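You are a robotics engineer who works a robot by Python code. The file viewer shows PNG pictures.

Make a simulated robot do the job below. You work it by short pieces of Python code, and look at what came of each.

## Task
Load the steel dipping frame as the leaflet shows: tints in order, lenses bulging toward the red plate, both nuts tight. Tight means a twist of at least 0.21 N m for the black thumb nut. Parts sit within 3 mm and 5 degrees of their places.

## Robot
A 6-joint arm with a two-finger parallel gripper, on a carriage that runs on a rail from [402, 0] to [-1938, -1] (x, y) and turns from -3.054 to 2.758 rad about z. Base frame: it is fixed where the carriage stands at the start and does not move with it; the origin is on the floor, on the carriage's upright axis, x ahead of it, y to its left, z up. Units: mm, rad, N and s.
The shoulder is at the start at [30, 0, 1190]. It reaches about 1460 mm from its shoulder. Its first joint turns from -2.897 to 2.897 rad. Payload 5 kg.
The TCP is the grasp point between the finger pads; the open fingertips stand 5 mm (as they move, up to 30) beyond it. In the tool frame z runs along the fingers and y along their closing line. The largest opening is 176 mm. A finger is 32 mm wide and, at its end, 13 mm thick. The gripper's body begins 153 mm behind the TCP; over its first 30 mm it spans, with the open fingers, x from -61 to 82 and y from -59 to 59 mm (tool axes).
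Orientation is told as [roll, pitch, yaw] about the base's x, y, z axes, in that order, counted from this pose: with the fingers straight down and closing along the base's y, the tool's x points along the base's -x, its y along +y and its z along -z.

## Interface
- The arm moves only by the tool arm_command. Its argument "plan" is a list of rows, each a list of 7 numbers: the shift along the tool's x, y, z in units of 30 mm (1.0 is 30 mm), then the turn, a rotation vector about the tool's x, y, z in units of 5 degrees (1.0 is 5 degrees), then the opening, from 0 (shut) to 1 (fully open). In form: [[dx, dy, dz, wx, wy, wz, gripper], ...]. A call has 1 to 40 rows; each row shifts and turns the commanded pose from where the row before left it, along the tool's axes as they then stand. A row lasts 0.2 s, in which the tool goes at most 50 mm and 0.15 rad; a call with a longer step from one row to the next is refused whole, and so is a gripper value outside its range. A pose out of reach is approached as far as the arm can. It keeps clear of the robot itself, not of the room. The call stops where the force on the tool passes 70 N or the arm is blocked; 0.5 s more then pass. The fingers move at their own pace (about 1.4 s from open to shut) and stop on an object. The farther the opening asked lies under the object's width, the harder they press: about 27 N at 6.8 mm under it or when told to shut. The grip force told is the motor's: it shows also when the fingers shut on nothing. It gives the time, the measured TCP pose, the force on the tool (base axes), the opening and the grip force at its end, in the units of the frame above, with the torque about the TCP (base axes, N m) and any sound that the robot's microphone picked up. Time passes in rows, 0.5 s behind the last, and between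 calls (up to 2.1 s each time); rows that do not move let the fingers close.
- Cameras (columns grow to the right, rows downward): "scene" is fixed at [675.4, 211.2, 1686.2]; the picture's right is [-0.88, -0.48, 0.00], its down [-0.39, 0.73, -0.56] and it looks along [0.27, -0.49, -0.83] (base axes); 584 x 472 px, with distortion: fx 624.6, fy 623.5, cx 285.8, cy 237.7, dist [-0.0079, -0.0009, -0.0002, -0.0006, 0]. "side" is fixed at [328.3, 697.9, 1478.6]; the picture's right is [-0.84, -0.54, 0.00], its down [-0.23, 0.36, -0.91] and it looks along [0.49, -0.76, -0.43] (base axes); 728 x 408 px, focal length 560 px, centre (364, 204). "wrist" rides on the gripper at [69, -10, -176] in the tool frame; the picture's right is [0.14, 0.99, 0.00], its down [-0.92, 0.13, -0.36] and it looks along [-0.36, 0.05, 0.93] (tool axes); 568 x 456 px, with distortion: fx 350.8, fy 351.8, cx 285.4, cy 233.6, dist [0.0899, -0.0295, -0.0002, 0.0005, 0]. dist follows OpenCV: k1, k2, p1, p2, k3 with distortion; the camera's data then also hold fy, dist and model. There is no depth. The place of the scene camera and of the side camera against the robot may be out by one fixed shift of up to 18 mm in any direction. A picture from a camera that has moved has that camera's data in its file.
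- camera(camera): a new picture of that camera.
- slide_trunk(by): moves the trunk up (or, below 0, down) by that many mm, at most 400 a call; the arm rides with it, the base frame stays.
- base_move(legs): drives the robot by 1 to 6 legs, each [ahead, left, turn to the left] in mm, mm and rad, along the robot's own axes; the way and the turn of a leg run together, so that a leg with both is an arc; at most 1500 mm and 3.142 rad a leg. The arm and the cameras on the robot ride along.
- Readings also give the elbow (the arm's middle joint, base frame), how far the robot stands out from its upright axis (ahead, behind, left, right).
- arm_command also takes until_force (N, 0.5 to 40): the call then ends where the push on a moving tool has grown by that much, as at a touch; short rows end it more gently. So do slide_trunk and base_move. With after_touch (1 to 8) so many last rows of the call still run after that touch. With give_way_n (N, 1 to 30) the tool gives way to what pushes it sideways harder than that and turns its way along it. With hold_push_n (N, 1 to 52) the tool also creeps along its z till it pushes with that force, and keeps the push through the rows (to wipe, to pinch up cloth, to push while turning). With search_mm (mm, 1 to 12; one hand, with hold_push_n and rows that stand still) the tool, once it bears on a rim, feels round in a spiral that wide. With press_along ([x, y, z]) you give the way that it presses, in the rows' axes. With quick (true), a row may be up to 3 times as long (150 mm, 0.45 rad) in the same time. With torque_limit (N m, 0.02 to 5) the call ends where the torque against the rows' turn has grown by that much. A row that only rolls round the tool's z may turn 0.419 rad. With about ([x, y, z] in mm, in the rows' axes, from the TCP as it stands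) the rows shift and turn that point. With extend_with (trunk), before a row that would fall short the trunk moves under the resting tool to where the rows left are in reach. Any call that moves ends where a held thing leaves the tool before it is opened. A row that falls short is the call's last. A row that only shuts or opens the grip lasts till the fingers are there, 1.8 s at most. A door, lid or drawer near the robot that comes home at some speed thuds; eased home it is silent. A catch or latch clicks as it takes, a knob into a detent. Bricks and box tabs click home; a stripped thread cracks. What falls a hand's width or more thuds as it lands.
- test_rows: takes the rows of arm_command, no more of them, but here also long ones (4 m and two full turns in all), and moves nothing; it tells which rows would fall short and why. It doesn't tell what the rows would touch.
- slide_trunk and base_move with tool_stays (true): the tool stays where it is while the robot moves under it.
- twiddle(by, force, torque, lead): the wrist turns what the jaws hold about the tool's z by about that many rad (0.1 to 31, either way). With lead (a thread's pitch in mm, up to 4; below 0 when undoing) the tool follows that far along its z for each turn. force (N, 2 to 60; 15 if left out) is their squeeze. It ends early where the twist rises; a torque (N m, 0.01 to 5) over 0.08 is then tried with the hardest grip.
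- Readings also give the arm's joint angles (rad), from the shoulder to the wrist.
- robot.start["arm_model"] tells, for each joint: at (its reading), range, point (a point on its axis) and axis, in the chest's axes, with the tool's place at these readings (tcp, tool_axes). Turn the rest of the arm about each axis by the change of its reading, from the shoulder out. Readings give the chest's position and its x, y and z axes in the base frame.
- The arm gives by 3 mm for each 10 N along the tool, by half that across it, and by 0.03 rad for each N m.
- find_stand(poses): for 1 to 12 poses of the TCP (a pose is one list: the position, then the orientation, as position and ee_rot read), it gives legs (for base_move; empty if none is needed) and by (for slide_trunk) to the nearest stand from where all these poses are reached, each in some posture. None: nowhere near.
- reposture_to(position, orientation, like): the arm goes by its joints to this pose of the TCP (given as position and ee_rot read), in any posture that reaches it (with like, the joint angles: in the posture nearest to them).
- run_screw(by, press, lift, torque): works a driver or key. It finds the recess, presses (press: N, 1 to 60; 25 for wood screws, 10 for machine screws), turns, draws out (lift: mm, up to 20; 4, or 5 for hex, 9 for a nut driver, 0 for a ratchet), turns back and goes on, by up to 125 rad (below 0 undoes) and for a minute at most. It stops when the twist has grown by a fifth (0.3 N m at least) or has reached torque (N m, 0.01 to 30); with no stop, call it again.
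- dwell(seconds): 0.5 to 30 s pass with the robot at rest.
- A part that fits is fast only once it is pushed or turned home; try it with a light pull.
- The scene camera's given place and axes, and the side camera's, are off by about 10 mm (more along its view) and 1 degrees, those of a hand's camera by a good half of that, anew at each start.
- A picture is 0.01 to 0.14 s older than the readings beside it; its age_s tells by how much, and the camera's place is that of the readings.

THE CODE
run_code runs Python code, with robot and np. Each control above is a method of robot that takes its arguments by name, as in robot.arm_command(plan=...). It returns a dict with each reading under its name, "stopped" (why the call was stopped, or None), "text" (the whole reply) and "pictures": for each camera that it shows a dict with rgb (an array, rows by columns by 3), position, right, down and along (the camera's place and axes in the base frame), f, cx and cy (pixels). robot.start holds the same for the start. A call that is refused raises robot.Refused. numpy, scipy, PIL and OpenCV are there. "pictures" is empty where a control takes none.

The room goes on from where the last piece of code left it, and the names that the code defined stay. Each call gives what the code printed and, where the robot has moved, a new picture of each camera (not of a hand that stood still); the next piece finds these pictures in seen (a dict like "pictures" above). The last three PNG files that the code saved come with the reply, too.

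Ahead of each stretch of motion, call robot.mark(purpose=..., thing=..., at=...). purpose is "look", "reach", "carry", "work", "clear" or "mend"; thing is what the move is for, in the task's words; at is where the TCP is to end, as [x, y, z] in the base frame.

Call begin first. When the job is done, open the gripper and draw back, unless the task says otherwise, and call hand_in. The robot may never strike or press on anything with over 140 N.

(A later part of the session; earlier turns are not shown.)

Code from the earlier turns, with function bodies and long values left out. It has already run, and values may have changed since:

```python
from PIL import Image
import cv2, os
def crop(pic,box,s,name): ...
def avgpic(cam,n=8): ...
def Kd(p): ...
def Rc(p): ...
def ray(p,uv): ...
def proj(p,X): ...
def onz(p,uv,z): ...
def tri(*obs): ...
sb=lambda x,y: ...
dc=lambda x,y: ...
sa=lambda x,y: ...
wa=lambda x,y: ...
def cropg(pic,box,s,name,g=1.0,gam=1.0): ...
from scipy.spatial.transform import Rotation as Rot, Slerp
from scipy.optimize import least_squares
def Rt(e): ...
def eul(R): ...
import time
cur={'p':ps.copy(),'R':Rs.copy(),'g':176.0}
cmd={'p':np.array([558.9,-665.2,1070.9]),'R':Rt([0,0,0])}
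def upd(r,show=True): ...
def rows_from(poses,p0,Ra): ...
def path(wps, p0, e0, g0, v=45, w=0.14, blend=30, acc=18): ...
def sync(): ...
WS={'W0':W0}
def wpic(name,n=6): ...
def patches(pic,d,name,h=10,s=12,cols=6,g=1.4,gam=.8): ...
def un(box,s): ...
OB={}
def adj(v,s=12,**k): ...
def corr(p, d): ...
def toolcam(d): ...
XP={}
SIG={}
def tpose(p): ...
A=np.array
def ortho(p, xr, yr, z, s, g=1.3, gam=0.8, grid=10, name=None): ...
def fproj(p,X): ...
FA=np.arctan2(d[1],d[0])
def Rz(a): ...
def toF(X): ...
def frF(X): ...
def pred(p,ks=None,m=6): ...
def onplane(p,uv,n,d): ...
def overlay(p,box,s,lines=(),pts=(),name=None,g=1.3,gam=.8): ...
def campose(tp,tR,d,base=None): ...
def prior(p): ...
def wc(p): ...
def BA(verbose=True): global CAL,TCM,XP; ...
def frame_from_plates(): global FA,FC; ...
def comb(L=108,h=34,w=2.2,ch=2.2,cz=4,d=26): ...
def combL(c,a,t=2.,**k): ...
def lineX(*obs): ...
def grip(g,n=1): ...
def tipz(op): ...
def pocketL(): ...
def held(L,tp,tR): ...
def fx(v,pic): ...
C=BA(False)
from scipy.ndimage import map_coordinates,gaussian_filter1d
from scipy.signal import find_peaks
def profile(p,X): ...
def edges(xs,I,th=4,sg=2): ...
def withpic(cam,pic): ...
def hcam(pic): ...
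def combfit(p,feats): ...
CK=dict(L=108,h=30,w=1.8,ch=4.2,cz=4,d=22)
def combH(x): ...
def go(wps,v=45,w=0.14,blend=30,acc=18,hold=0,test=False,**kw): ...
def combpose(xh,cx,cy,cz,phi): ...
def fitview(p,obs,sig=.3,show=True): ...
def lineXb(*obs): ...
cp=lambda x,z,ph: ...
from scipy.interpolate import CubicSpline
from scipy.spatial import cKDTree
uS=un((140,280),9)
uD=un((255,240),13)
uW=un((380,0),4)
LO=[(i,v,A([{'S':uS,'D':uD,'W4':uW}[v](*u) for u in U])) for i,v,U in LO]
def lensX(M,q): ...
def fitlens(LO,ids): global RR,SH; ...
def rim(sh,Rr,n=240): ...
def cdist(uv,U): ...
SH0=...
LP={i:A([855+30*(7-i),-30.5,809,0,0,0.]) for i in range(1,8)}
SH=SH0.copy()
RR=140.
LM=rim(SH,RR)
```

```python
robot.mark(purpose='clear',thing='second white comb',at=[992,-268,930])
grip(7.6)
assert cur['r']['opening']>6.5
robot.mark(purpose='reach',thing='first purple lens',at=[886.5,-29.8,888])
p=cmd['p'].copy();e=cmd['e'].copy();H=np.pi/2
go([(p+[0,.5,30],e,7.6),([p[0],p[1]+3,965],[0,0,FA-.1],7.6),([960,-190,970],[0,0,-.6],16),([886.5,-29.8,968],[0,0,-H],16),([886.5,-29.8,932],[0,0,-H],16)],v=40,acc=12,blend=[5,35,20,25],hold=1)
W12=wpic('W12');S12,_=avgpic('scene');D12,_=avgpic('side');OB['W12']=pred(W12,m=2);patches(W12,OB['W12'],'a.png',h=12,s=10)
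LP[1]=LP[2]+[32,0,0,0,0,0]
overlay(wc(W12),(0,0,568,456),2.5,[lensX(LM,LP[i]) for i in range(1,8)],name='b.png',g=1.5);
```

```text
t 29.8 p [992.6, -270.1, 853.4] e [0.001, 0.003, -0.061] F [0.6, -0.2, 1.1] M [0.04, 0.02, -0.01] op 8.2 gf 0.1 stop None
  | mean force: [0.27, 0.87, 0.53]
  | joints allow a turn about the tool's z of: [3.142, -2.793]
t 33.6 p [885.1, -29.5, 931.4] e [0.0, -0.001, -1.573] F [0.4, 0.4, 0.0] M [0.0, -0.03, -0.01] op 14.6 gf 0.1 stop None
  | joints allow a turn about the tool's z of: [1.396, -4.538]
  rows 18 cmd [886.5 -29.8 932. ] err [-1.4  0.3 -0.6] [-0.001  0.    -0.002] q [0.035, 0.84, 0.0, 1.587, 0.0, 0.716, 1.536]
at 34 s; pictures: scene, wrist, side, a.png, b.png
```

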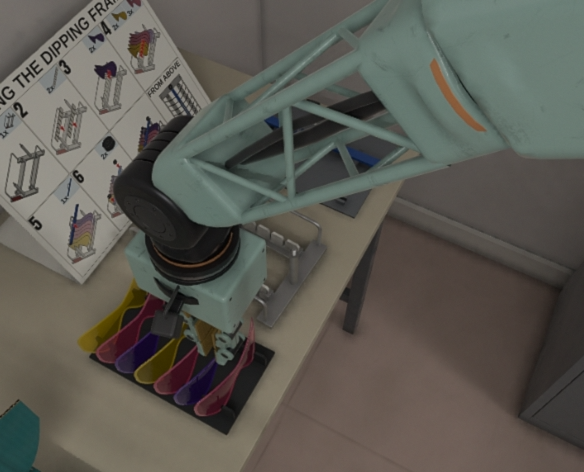

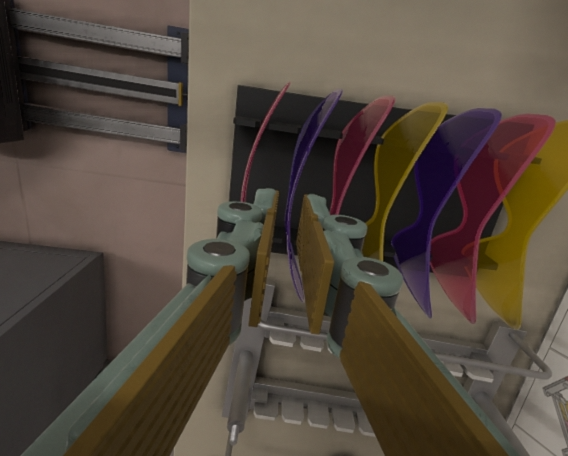

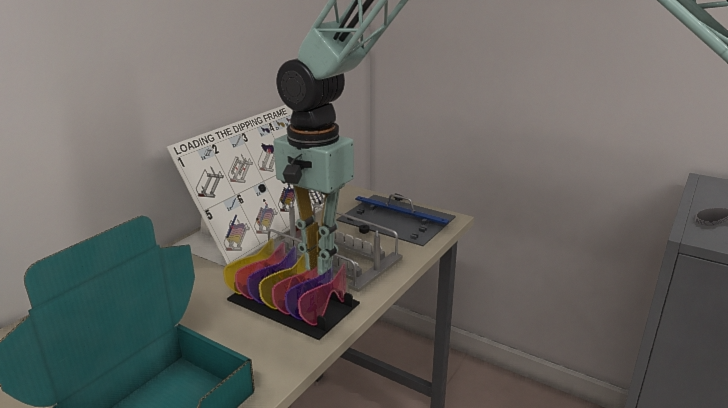

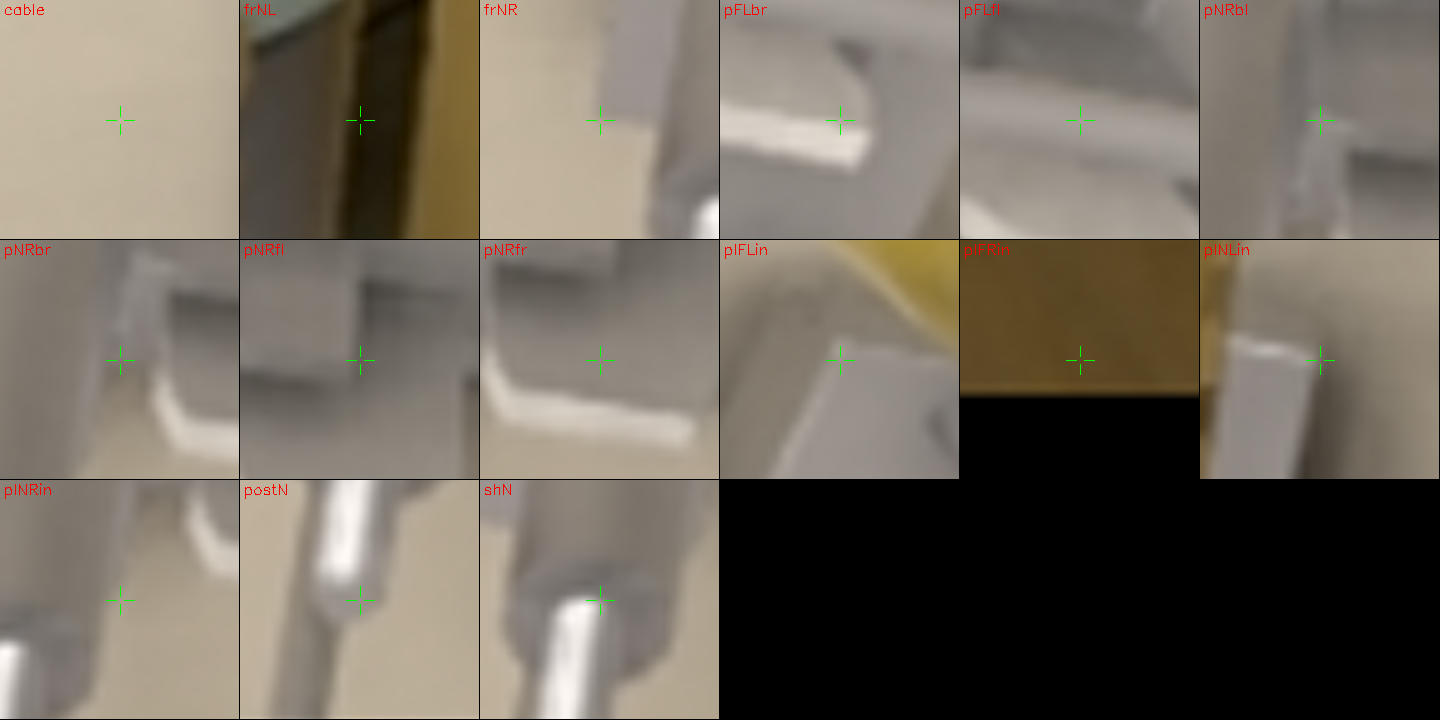

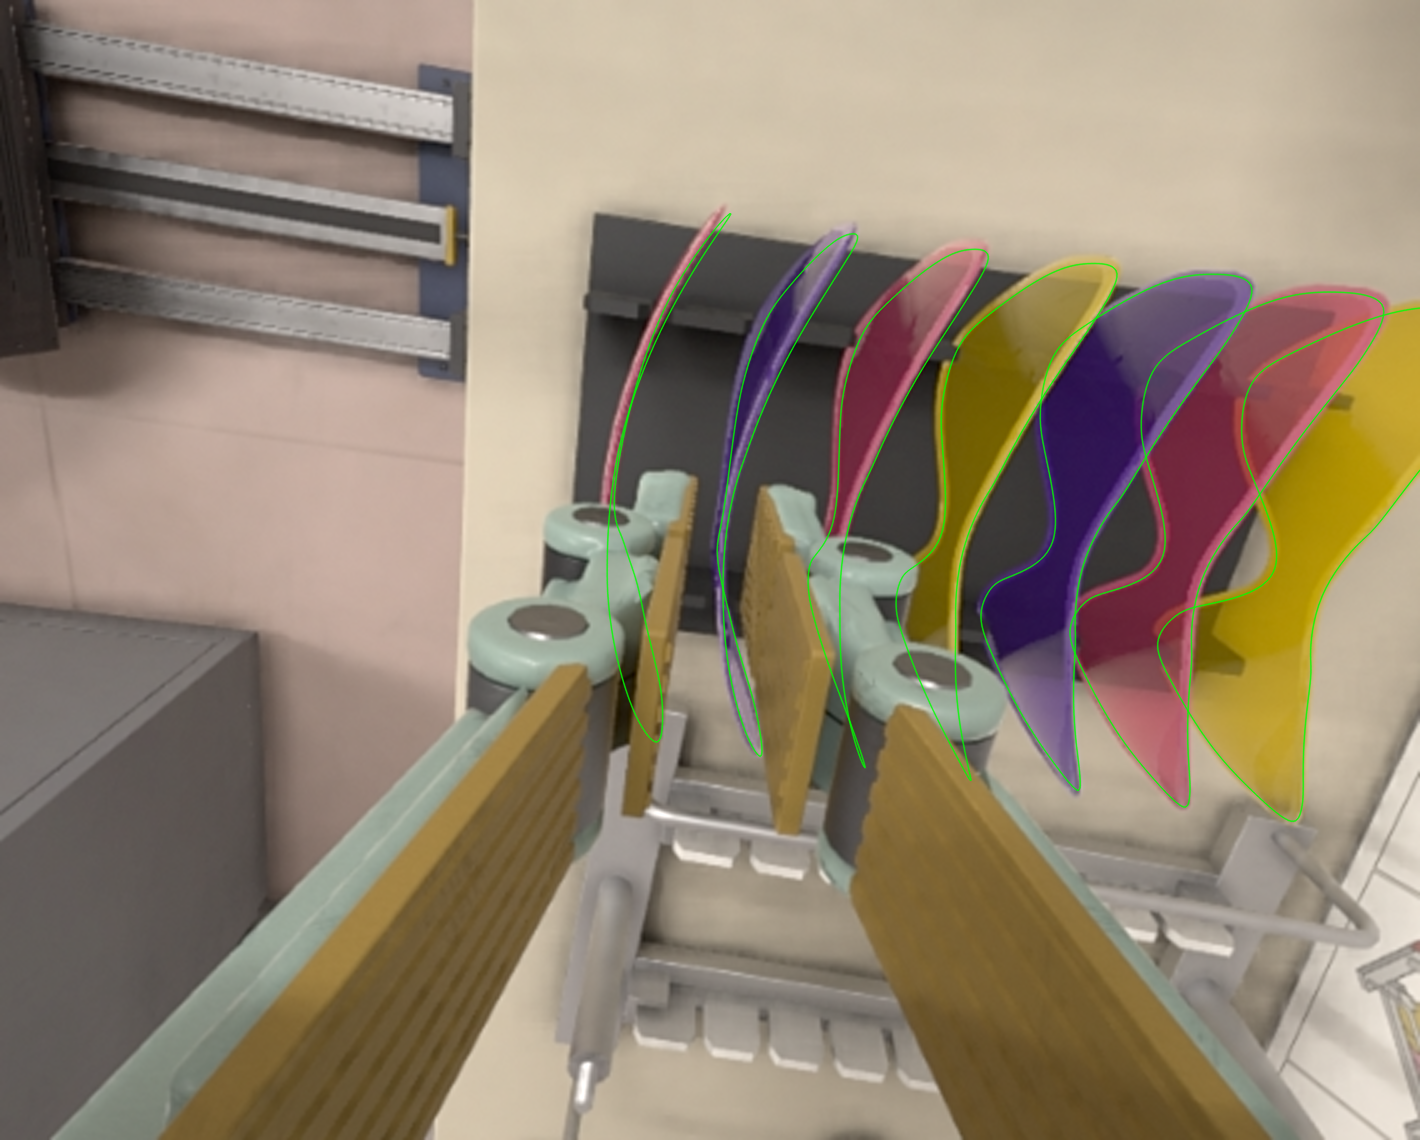

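```python
OB['W12']={k:OB['W12'][k] for k in('frNR','plFLin','plNLin','postN','shN')}
adj('W12',10,frNR=(-7,2),plFLin=(-5,-20),plNLin=(-5,-8),postN=(-12,-4),shN=(-12,20));f=un((0,0),2.5)
OB['W12']['rkNL']=f(595,212);SIG['shN']=.8;SIG[('W12','postN')]=.6;SIG.update(rkFL=.7,rkNR=.7);SIG[('S','rkNL')]=SIG[('D','rkNL')]=.7
C=BA();frame_from_plates()
for k in('postN','postF','shN','nut1','holeN','holeF'):print(k,XP[k],toF(XP[k]))
cropg(W12,(225,70,405,310),6,'a.png',1.5,.8);cropg(W12,(355,90,568,335),6,'b.png',1.5,.8);
```

```text
W1 rms 0.28 {'postF': [0.2, 1.0], 'pNRbr': [-0.5, 1.1], 'pNRfl': [0.6, 0.0], 'pFLbr': [-0.7, 0.1]}
W0 rms 0.16 {}
S rms 0.31 {'frNR': [0.7, -0.4], 'postF': [0.8, 0.4], 'shN': [0.4, -0.8]}
D rms 0.33 {'holeF': [1.1, -0.1]}
W2 rms 0.16 {}
W3 rms 0.18 {}
W4 rms 0.19 {}
W5 rms 0.08 {}
W6 rms 0.14 {}
W8 rms 0.09 {}
W10 rms 0.07 {}
W12 rms 0.28 {}
fing [-0.041 -0.021 -0.098  0.013 -0.062 -0.162  0.009  0.068  0.108  0.232 -0.33  -0.317]
W [-1.177  1.374  1.14 ] [-2.096 -2.633 -1.18 ] +- [0.253 0.304 0.497] [1.133 1.024 0.803] [15.77   5.09  27.802]
W1 [ 0.129 -0.238 -0.087] [ 0.269  0.23  -1.007] tcp [ 900.56  -400.201 1010.882] [-0.002  0.004  0.   ]
W0 [-0.048 -0.014 -0.105] [-0.591  0.486 -0.224] tcp [ 559.447 -664.82  1071.068] [ 0.    -0.     0.001]
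W2 [ 0.095 -0.382 -0.404] [ 0.339 -0.077  1.038] tcp [ 965.786 -398.42   899.694] [ 0.003 -0.    -0.   ]
W3 [ 0.022 -0.213  0.276] [-1.082 -0.126  0.571] tcp [ 965.906 -399.005  843.827] [ 0.002 -0.001  0.   ]
W4 [-0.484  0.269 -0.155] [-0.167 -0.277  0.144] tcp [ 997.13  -177.883  875.319] [ 0.004  0.003 -0.062]
W5 [-0.129  0.249  0.367] [-0.189 -0.152 -0.542] tcp [ 997.93  -178.565  858.723] [-0.004 -0.01  -0.062]
W6 [ 0.29   0.634 -0.406] [ 0.716  0.327 -0.088] tcp [ 996.573 -178.08   864.977] [ 0.001  0.033 -0.062]
W8 [-0.202  0.208  0.288] [ 0.244 -0.085 -0.168] tcp [ 969.294 -456.505  868.086] [-0.001  0.002  0.011]
W10 [ 0.041 -0.004  0.15 ] [-0.097 -0.082  0.427] tcp [ 990.412 -268.462  877.613] [ 0.    -0.012 -0.06 ]
W12 [ 0.26  -0.457  0.061] [-0.144 -0.906 -0.475] tcp [886.238 -29.855 931.859] [ 0.001 -0.001 -1.572]
frame [ 994.921 -223.251  809.061] -0.061887152066787264
postN [ 869.733 -215.434  905.778] [-125.432    0.059  905.778]
postF [1119.26  -230.898  905.726] [124.575   0.057 905.726]
shN [ 869.328 -215.528  891.821] [-125.83    -0.059  891.821]
nut1 [ 998.276 -363.49   813.292] [  12.022 -139.764  813.292]
holeN [ 841.481 -493.999  820.729] [-136.401 -279.72   820.729]
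holeF [1093.185 -493.539  820.637] [ 114.793 -263.693  820.637]
at 34 s; pictures: a.png, b.png
```

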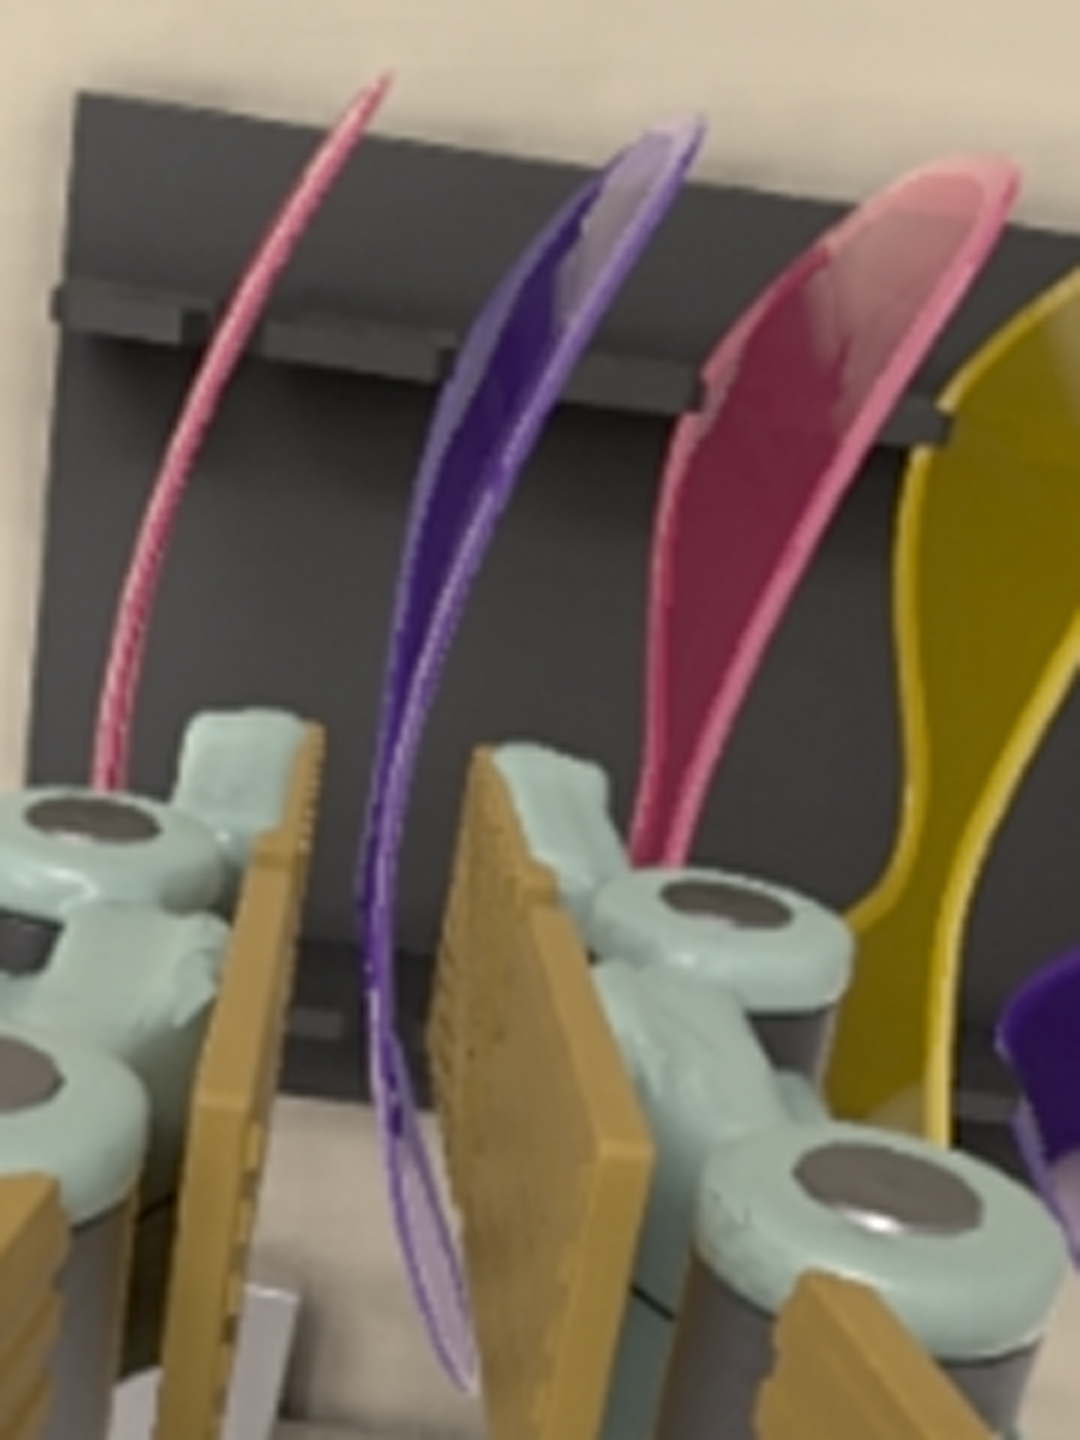

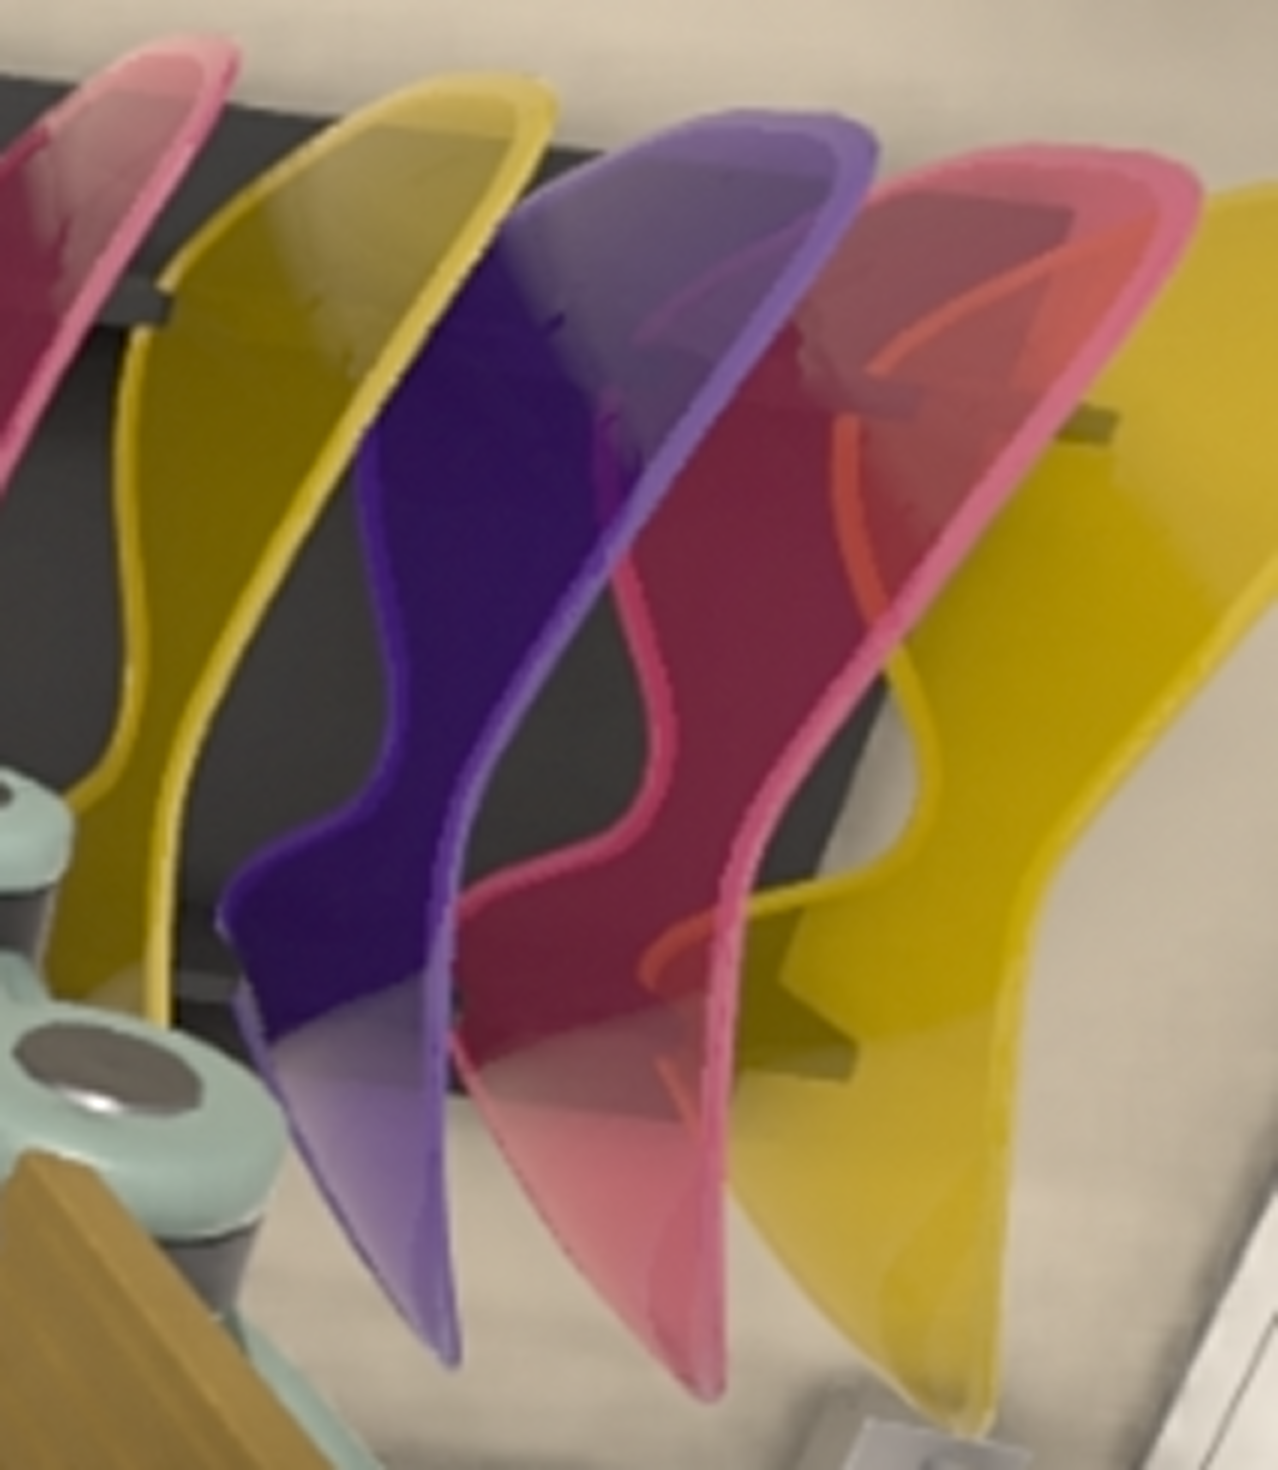

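```python
def pmask(polys,dil=7):
    m=np.zeros((456,568),np.uint8)
    for P_ in polys:cv2.fillPoly(m,[np.int32(A(P_)/2.5)],1)
    return cv2.dilate(m,np.ones((dil,dil),np.uint8))>0
MOPEN=pmask([[(640,468),(700,472),(690,560),(650,820),(590,860),(470,1050),(430,1140),(40,1140),(465,705),(465,620),(540,580),(540,510),(632,500)],[(755,483),(815,490),(828,535),(920,560),(915,640),(1008,690),(995,775),(1290,1140),(960,1140),(815,870),(775,838),(740,640)]])
MSHUT=pmask([[(660,472),(728,478),(724,560),(694,825),(640,870),(605,880),(440,1140),(70,1140),(505,715),(505,630),(570,590),(570,515),(655,505)],[(730,480),(795,488),(802,535),(892,555),(882,640),(970,690),(955,775),(1270,1140),(940,1140),(780,875),(734,838),(714,640)]])
def rim2(sh,Rr,t,n=200):
    M=rim(sh,Rr,n);N=np.c_[Rr-M[:,0],-M[:,1],0*M[:,0]]/Rr;return np.vstack([M+N*t/2,M-N*t/2])
def silh(cam,M2,q,sc=6):
    n=len(M2)//2;h,w=cam['rgb'].shape[:2];m=np.zeros((h*sc,w*sc),np.uint8)
    T=lambda X:np.round(((fproj(cam,lensX(X,q))+.5)*sc-.5)*16).astype(np.int32)
    U=T(M2)
    for i in range(n-1):cv2.fillConvexPoly(m,cv2.convexHull(U[[i,i+1,n+i+1,n+i]]),1,8,4)
    for F in(M2[:n],M2[n:]):
        a=np.argmax(F[:,1]);b=np.argmin(F[:,1]);low=F[a:b+1][::-1];top=np.vstack([F[b:],F[:a+1]])
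        ys=np.sort(F[:,1]);it=lambda K:T(np.c_[np.interp(ys,K[:,1],K[:,0]),ys,np.interp(ys,K[:,1],K[:,2])]);Lo,To=it(low),it(top)
        for i in range(n-1):cv2.fillConvexPoly(m,cv2.convexHull(A([Lo[i],Lo[i+1],To[i+1],To[i]])),1,8,4)
    return m
def measure_sil(cam,M2,q,occ=None,rng=3.,sc=6):
    m=silh(cam,M2,q,sc);b=cv2.GaussianBlur(m.astype(np.float32),(0,0),2.)
    uv=fproj(cam,lensX(M2,q));h,w=cam['rgb'].shape[:2];n=len(M2)//2;out=[]
    img=cam['frgb'];ts=np.arange(-rng-2,rng+2.01,.1)
    smp=lambda u:map_coordinates(b,[[(u[1]+.5)*sc-.5],[(u[0]+.5)*sc-.5]],order=1)[0]
    for i,u in enumerate(uv):
        if i%n in(0,n-1) or not(6<u[0]<w-6 and 6<u[1]<h-6):continue
        if occ is not None and occ[int(u[1]+.5),int(u[0]+.5)]:continue
        t=uv[i+1]-uv[i-1]
        if np.linalg.norm(t)<.6 or smp(u)>.72:continue
        nn=A([t[1],-t[0]])/np.linalg.norm(t)
        if smp(u+nn*.8)>smp(u-nn*.8):nn=-nn
        if smp(u+nn*1.2)>.05 or smp(u+nn*4)>.05:continue
        Pp=(u+ts[:,None]*nn).astype(np.float32)
        I=cv2.remap(img.astype(np.float32),Pp[None,:,0],Pp[None,:,1],cv2.INTER_CUBIC)[0] if 0 else np.stack([map_coordinates(img[...,c],[Pp[:,1],Pp[:,0]],order=1) for c in range(3)],1)
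        g=np.linalg.norm(gaussian_filter1d(I,4,axis=0,order=1),axis=1)*10
        pk,_=find_peaks(g,height=max(7,.4*g.max()));pk=[k for k in pk if abs(ts[k])<rng]
        if not pk:continue
        out.append((i,u+ts[pk[-1]]*nn,nn))
    return (A([o[0] for o in out],int),A([o[1] for o in out]).reshape(-1,2),A([o[2] for o in out]).reshape(-1,2)),m
def occl(cam,M2,i,base):
    o=np.zeros(cam['rgb'].shape[:2],bool) if base is None else base.copy()
    for j in LP:
        if j!=i and abs(j-i)<=2 and abs(LP[j][0]+8-cam['position'][0])<abs(LP[i][0]+8-cam['position'][0]):
            o|=cv2.dilate(silh(cam,M2,LP[j],1),np.ones((7,7),np.uint8))>0
    return o
# outer outline = centre line grown by 1 mm
M_=rim(SH,RR,2000)[:,1:];tt=np.gradient(M_,axis=0);M_=M_+1.0*np.c_[-tt[:,1],tt[:,0]]/np.linalg.norm(tt,axis=1)[:,None]
SH0=M_[np.linspace(0,999,20).astype(int)].copy();SH0[0,0]=SH0[-1,0]=0;SH0[:,1]+=1;SH=SH0.copy();TH=1.6
for i in LP:LP[i]=A([853.2+32*(7-i),-29.3,809.4,0,.035,0.])
def fitall(views,rng):
    global SH,RR,TH
    M2=rim2(SH,RR,TH);ids=sorted(LP);ms=[]
    for cam,base,wt,use in views:
        for i in use:
            me,_=measure_sil(cam,M2,LP[i],occl(cam,M2,i,base),rng if wt>.9 else min(rng,2))
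            if len(me[0])>3:ms.append((cam,i,me,wt))
    K=len(SH0)*2
    def unp(x):
        sh=x[2:2+K].reshape(-1,2).copy();sh[0,0]=sh[-1,0]=0;return x[0],x[1],sh,{i:x[2+K+6*j:8+K+6*j] for j,i in enumerate(ids)}
    def res(x):
        Rr,t,sh,q=unp(x);M=rim2(sh,Rr,t);r=[]
        for cam,i,(ix,U,Nn),wt in ms:r.append(((fproj(cam,lensX(M[ix],q[i]))-U)*Nn).sum(1)*wt/.35)
        r.append((x[2:2+K]-SH0.ravel())/1.5);r.append([M[:,2].min()/.05]);zm=np.mean([q[i][2] for i in ids])
        for i in ids:r.append([(q[i][2]-zm)/.1,q[i][3]/.003,q[i][5]/.015])
        return np.concatenate(r)
    s=least_squares(res,np.r_[RR,TH,SH.ravel(),np.ravel([LP[i] for i in ids])],x_scale='jac',loss='cauchy',max_nfev=15)
    RR,TH,SH,q=unp(s.x);LP.update(q);print('R',RR,'t',TH,'n',len(s.fun),'med',np.median(np.abs(s.fun))*.35)
t0=time.time()
views=[(C['W12'],MOPEN,1,range(1,8)),(C['W4'],MSHUT,1,range(1,7)),(C['S'],None,.6,range(1,8)),(C['D'],None,.4,[7])]
for rng in(3,2,1.5):fitall(views,rng)
print(time.time()-t0,SH.T)
for i in sorted(LP):print(i,LP[i],'top',lensX(A([[0,0,SH[0,1]]]),LP[i]))
LM=rim(SH,RR);LM2=rim2(SH,RR,TH);print(LM.max(0),LM[np.argmin(LM[:,2])],LM[np.argmax(LM[:,1])])
overlay(C['W12'],(225,70,568,335),4.2,[lensX(LM,LP[i]) for i in range(1,8)],name='b.png',g=1.5);
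```

```text
R 137.94887603437508 t 1.1337840994101678 n 2741 med 0.18390273265261992
R 138.11938114145298 t 1.114772766140386 n 2754 med 0.18023613376576914
R 138.58604755722212 t 1.0671909231070047 n 2743 med 0.17030536330883397
9.144968032836914 [[ 0.    12.937 20.416 31.356 49.656 60.362 69.111 74.747 75.677 74.941 70.672 64.823 56.602 47.847 37.521 27.906 22.029 14.923  6.224  0.   ]
 [74.042 76.501 78.28  80.021 80.277 78.675 74.785 64.842 50.956 38.269 26.417 16.079  6.244  0.259  3.92  14.748 23.461 35.351 47.813 50.756]]
1 [1046.467  -29.307  810.313    0.002    0.013    0.004] top [[1047.436  -29.471  884.348]]
2 [1013.272  -29.292  810.026    0.001    0.039    0.002] top [[1016.131  -29.336  884.013]]
3 [981.306 -29.438 809.947  -0.002   0.037  -0.   ] top [[984.08  -29.3   883.937]]
4 [949.282 -29.486 810.368   0.      0.036   0.002] top [[951.917 -29.486 884.363]]
5 [917.175 -29.463 810.568   0.001   0.037   0.003] top [[919.878 -29.512 884.56 ]]
6 [884.996 -29.428 811.154   0.006   0.039   0.004] top [[887.921 -29.864 885.136]]
7 [853.703 -29.073 810.447   0.      0.039   0.003] top [[856.602 -29.081 884.432]]
[22.5   75.698 80.513] [ 7.624 45.331  0.011] [22.5   75.698 47.346]
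at 34 s; pictures: b.png
```

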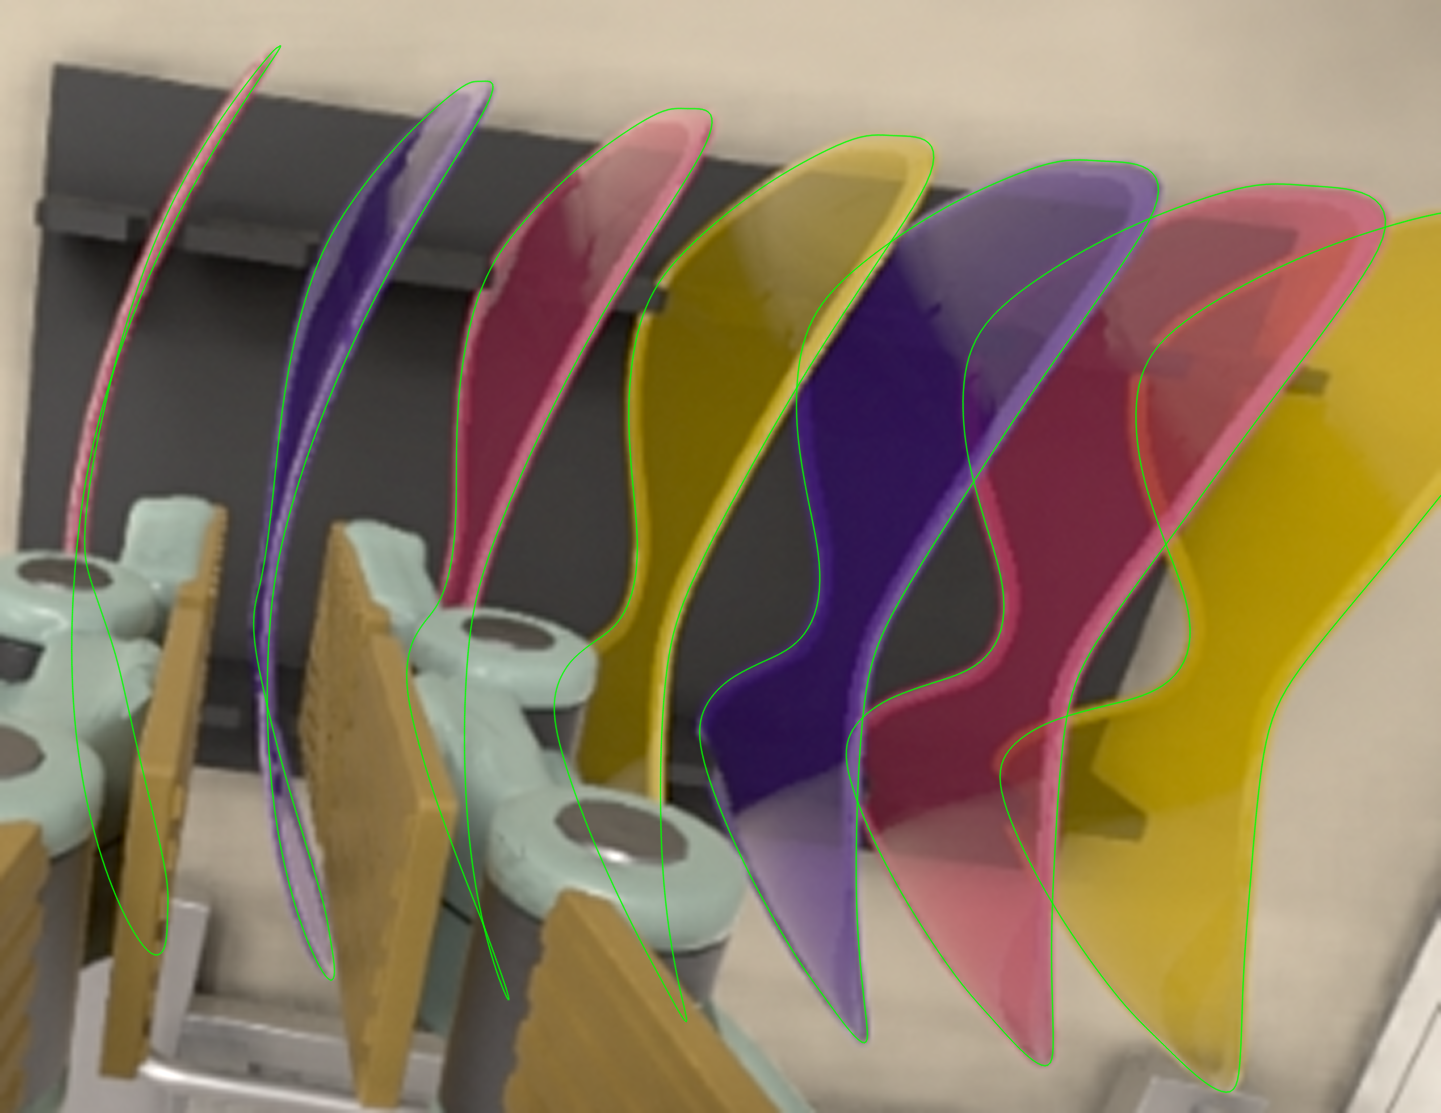

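```python
go([([886.0,-29.35,905],[0,0,-H+.003],16),([885.9,-29.35,888],[0,0,-H+.003],16)],v=16,acc=9)
grip(0)
W13=wpic('W13')
def fitheld(p,q0,occ=MSHUT,show=True,sig=(1,2,.7,.006,.03,.02)):
    cam=hcam(p);q=q0.copy()
    for rng in(3.5,2,1.5):
        (ix,U,Nn),_=measure_sil(cam,LM2,q,occ,rng)
        s=least_squares(lambda x:np.r_[((fproj(cam,lensX(LM2[ix],x))-U)*Nn).sum(1)/.5,(x-q0)/sig],q,x_scale=[1,1,1,.01,.01,.01],loss='soft_l1');q=s.x
    if show:print('held',q,'n',len(ix),'med',np.median(np.abs(s.fun))*.5,'\n feet',lensX(FEET,q).ravel(),'tips',lensX(TIPS,q).ravel())
    return q
FEET=A([[7.51,45,0],[7.51,-45,0]]);TIPS=A([[22.5,75.7,47.3],[22.5,-75.7,47.3]])
qh=fitheld(W13,A([0,0,-77.6,0,0,H]))
Image.fromarray(np.hstack([overlay(hcam(W13),(255,40,375,360),5,[lensX(LM,qh)],g=1.5),cropg(W13,(255,40,375,360),5,None,1.5,.8)])).save('a.png')
```

```text
t 35.0 p [886.6, -29.1, 887.6] e [0.0, 0.001, -1.573] F [0.3, 0.4, 0.4] M [-0.03, 0.03, -0.01] op 14.6 gf 0.0 stop None
  | joints allow a turn about the tool's z of: [1.396, -4.538]
  rows 5 cmd [885.9  -29.35 888.  ] err [ 0.7   0.25 -0.4 ] [ 0.001  0.    -0.005] q [0.035, 0.888, 0.0, 1.593, 0.002, 0.661, 1.536]
t 35.5 p [886.6, -29.2, 887.4] e [0.0, 0.001, -1.573] F [-0.3, 0.1, -0.1] M [0.0, -0.01, 0.01] op 3.2 gf 21.3 stop None
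  | mean force: [-0.22, 0.04, 0.36]
  | joints allow a turn about the tool's z of: [1.396, -4.538]
held [  1.171  -1.329 -77.552  -0.      0.013   1.579] n 68 med 0.12125372543610125 
 feet [-43.889   5.81  -77.663  46.108   6.55  -77.642] tips [-74.727  21.175 -30.574  76.667  22.42  -30.538]
at 36 s; pictures: scene, wrist, side, a.png
```

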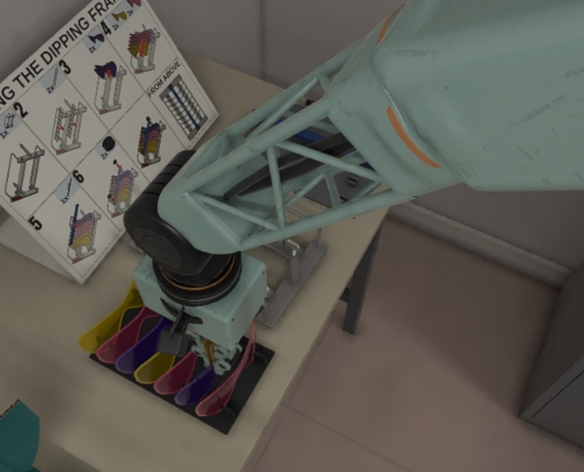

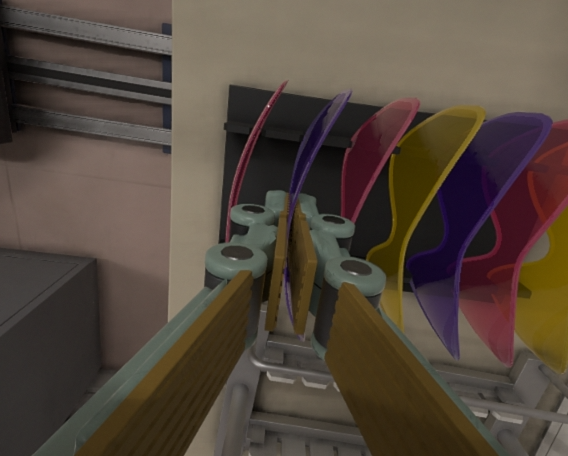

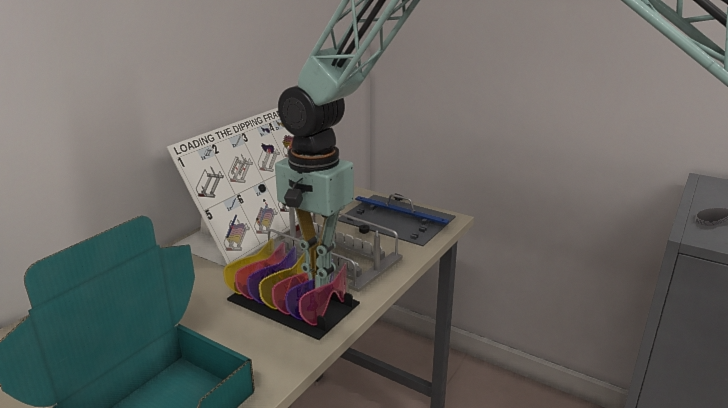

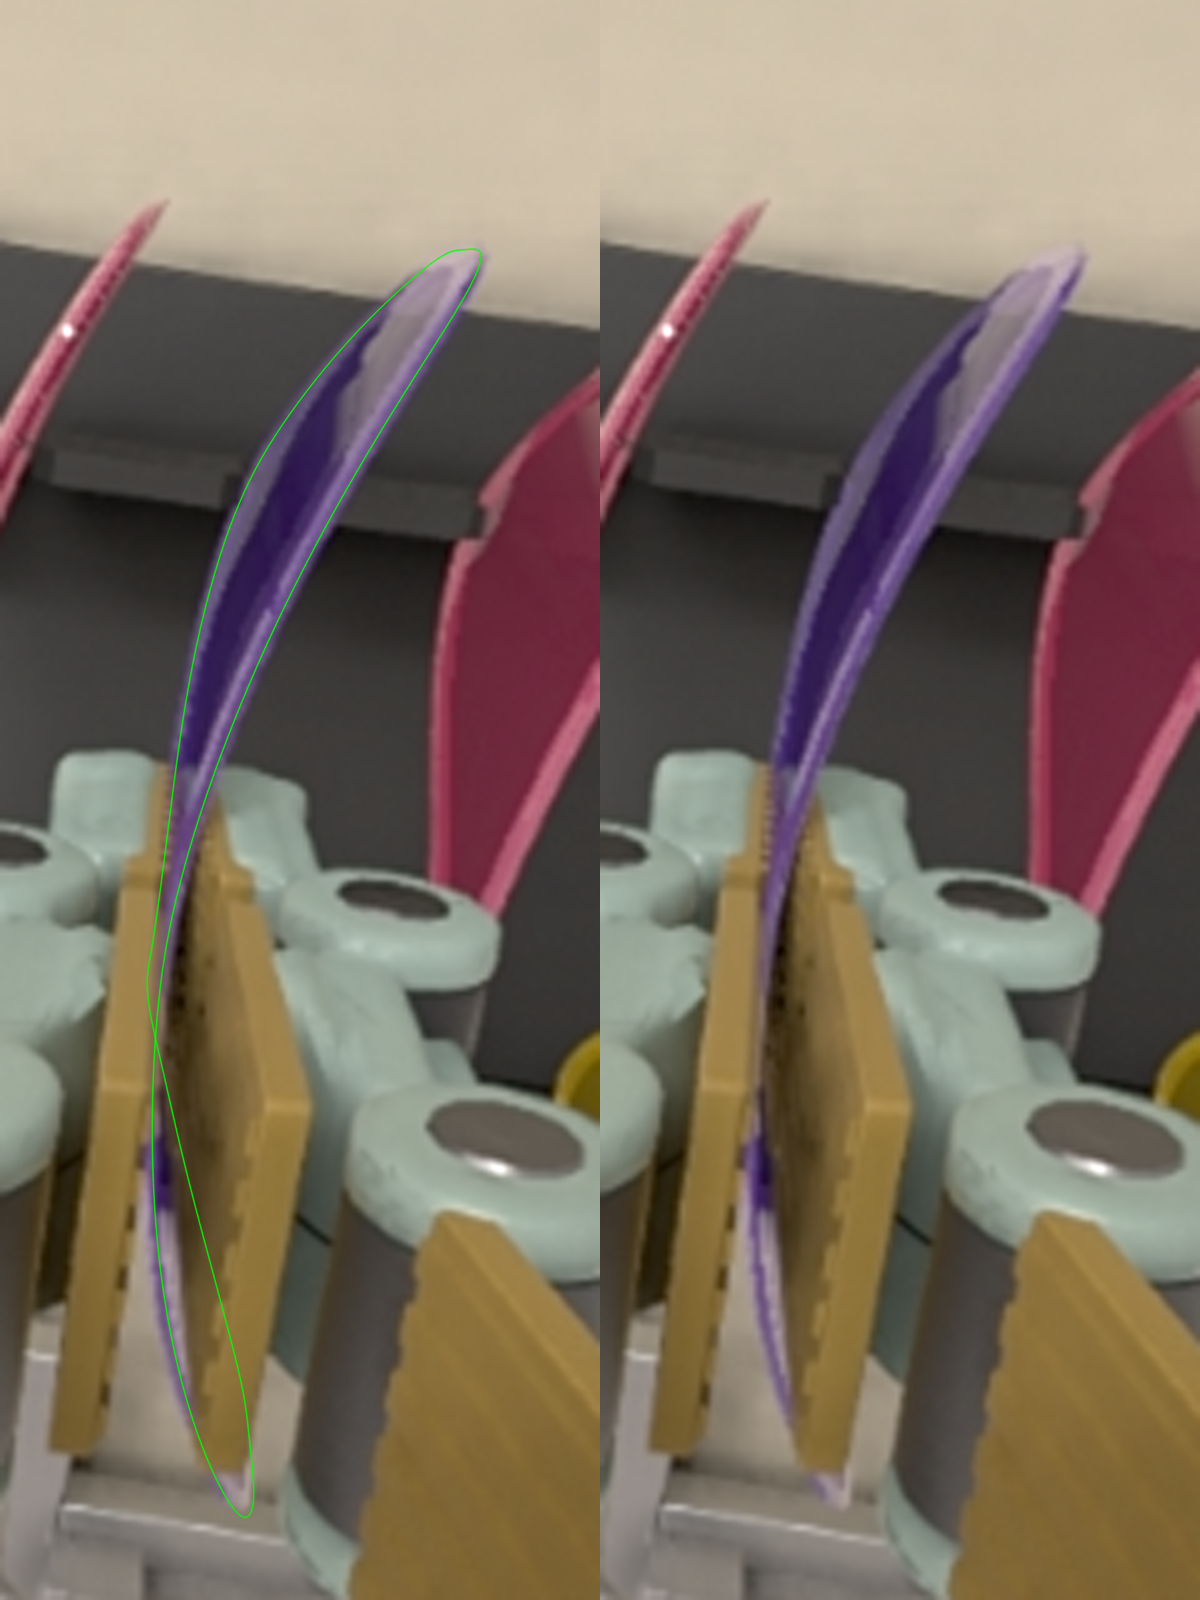

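```python
def lenspose(qh,k,zb,yawnear,dx=0,dy=0,g=0):
    Rl=Rot.from_euler('z',FA+np.pi);Rh=Rl*Rot.from_euler('xyz',qh[3:6]).inv();e=Rh.as_euler('xyz');e[2]+=2*np.pi*np.round((yawnear-e[2])/(2*np.pi))
    return frF([27*k+7.51+dx,dy,zb])-Rh.apply(qh[:3]),e,g
def carry(qh,k,name):
    p=cmd['p'].copy();e=cmd['e'].copy();T,eT,_=lenspose(qh,k,847,-e[2])
    robot.mark(purpose='carry',thing=name,at=[float(T[0]),float(T[1]),895.])
    e1=e+(eT-e)*.04;e2=eT-(eT-e)*.04
    return go([([p[0],p[1],978],e,0),([p[0],p[1],1005],e1,0),([T[0],T[1],1012],e2,0),([T[0],T[1],985],eT,0),(T,eT,0)],v=34,w=.145,acc=11,blend=[3,14,14,3],hold=1)
carry(A([.6,-.8,-77.6,0,.005,H+.005]),-3,'first purple lens')
W14=wpic('W14');S14,_=avgpic('scene');D14,_=avgpic('side')
qh=fitheld(W14,A([.5,-.5,-77.6,0,0,H]))
def combsL(): return [l for y in(45,-45) for l in combL(frF([0,y,809]),FA,**CK)]
def wiresL(): return [frF([[-115,y,867],[115,y,867]]) for y in(77,-77)]
overlay(wc(W14),(0,0,568,456),2.5,combsL()+wiresL()+[(held([lensX(LM,qh)],*prior(W14))[0],(255,0,0))],name='b.png',g=1.3)
OB['W14']=pred(W14,m=2);patches(W14,OB['W14'],'a.png',h=12,s=10);
```

```text
t 41.7 p [920.8, -220.6, 926.2] e [0.004, 0.005, 1.502] F [0.3, -0.2, -0.3] M [0.01, 0.0, -0.04] op 3.2 gf 21.1 stop None
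  | joints allow a turn about the tool's z of: [4.712, -1.222]
  rows 30 cmd [ 921.12  -219.275  924.603] err [-0.32  -1.325  1.597] [-0.005 -0.001 -0.002] q [0.239, 0.922, 0.0, 1.403, -0.009, 0.82, -1.737]
held [ -0.272  -1.321 -77.312  -0.001   0.007   1.566] n 72 med 0.1750168937338723 
 feet [-45.236   6.403 -77.414  44.763   5.974 -77.323] tips [-75.91   21.89  -30.257  75.488  21.168 -30.104]
at 42 s; pictures: scene, wrist, side, b.png, a.png
```

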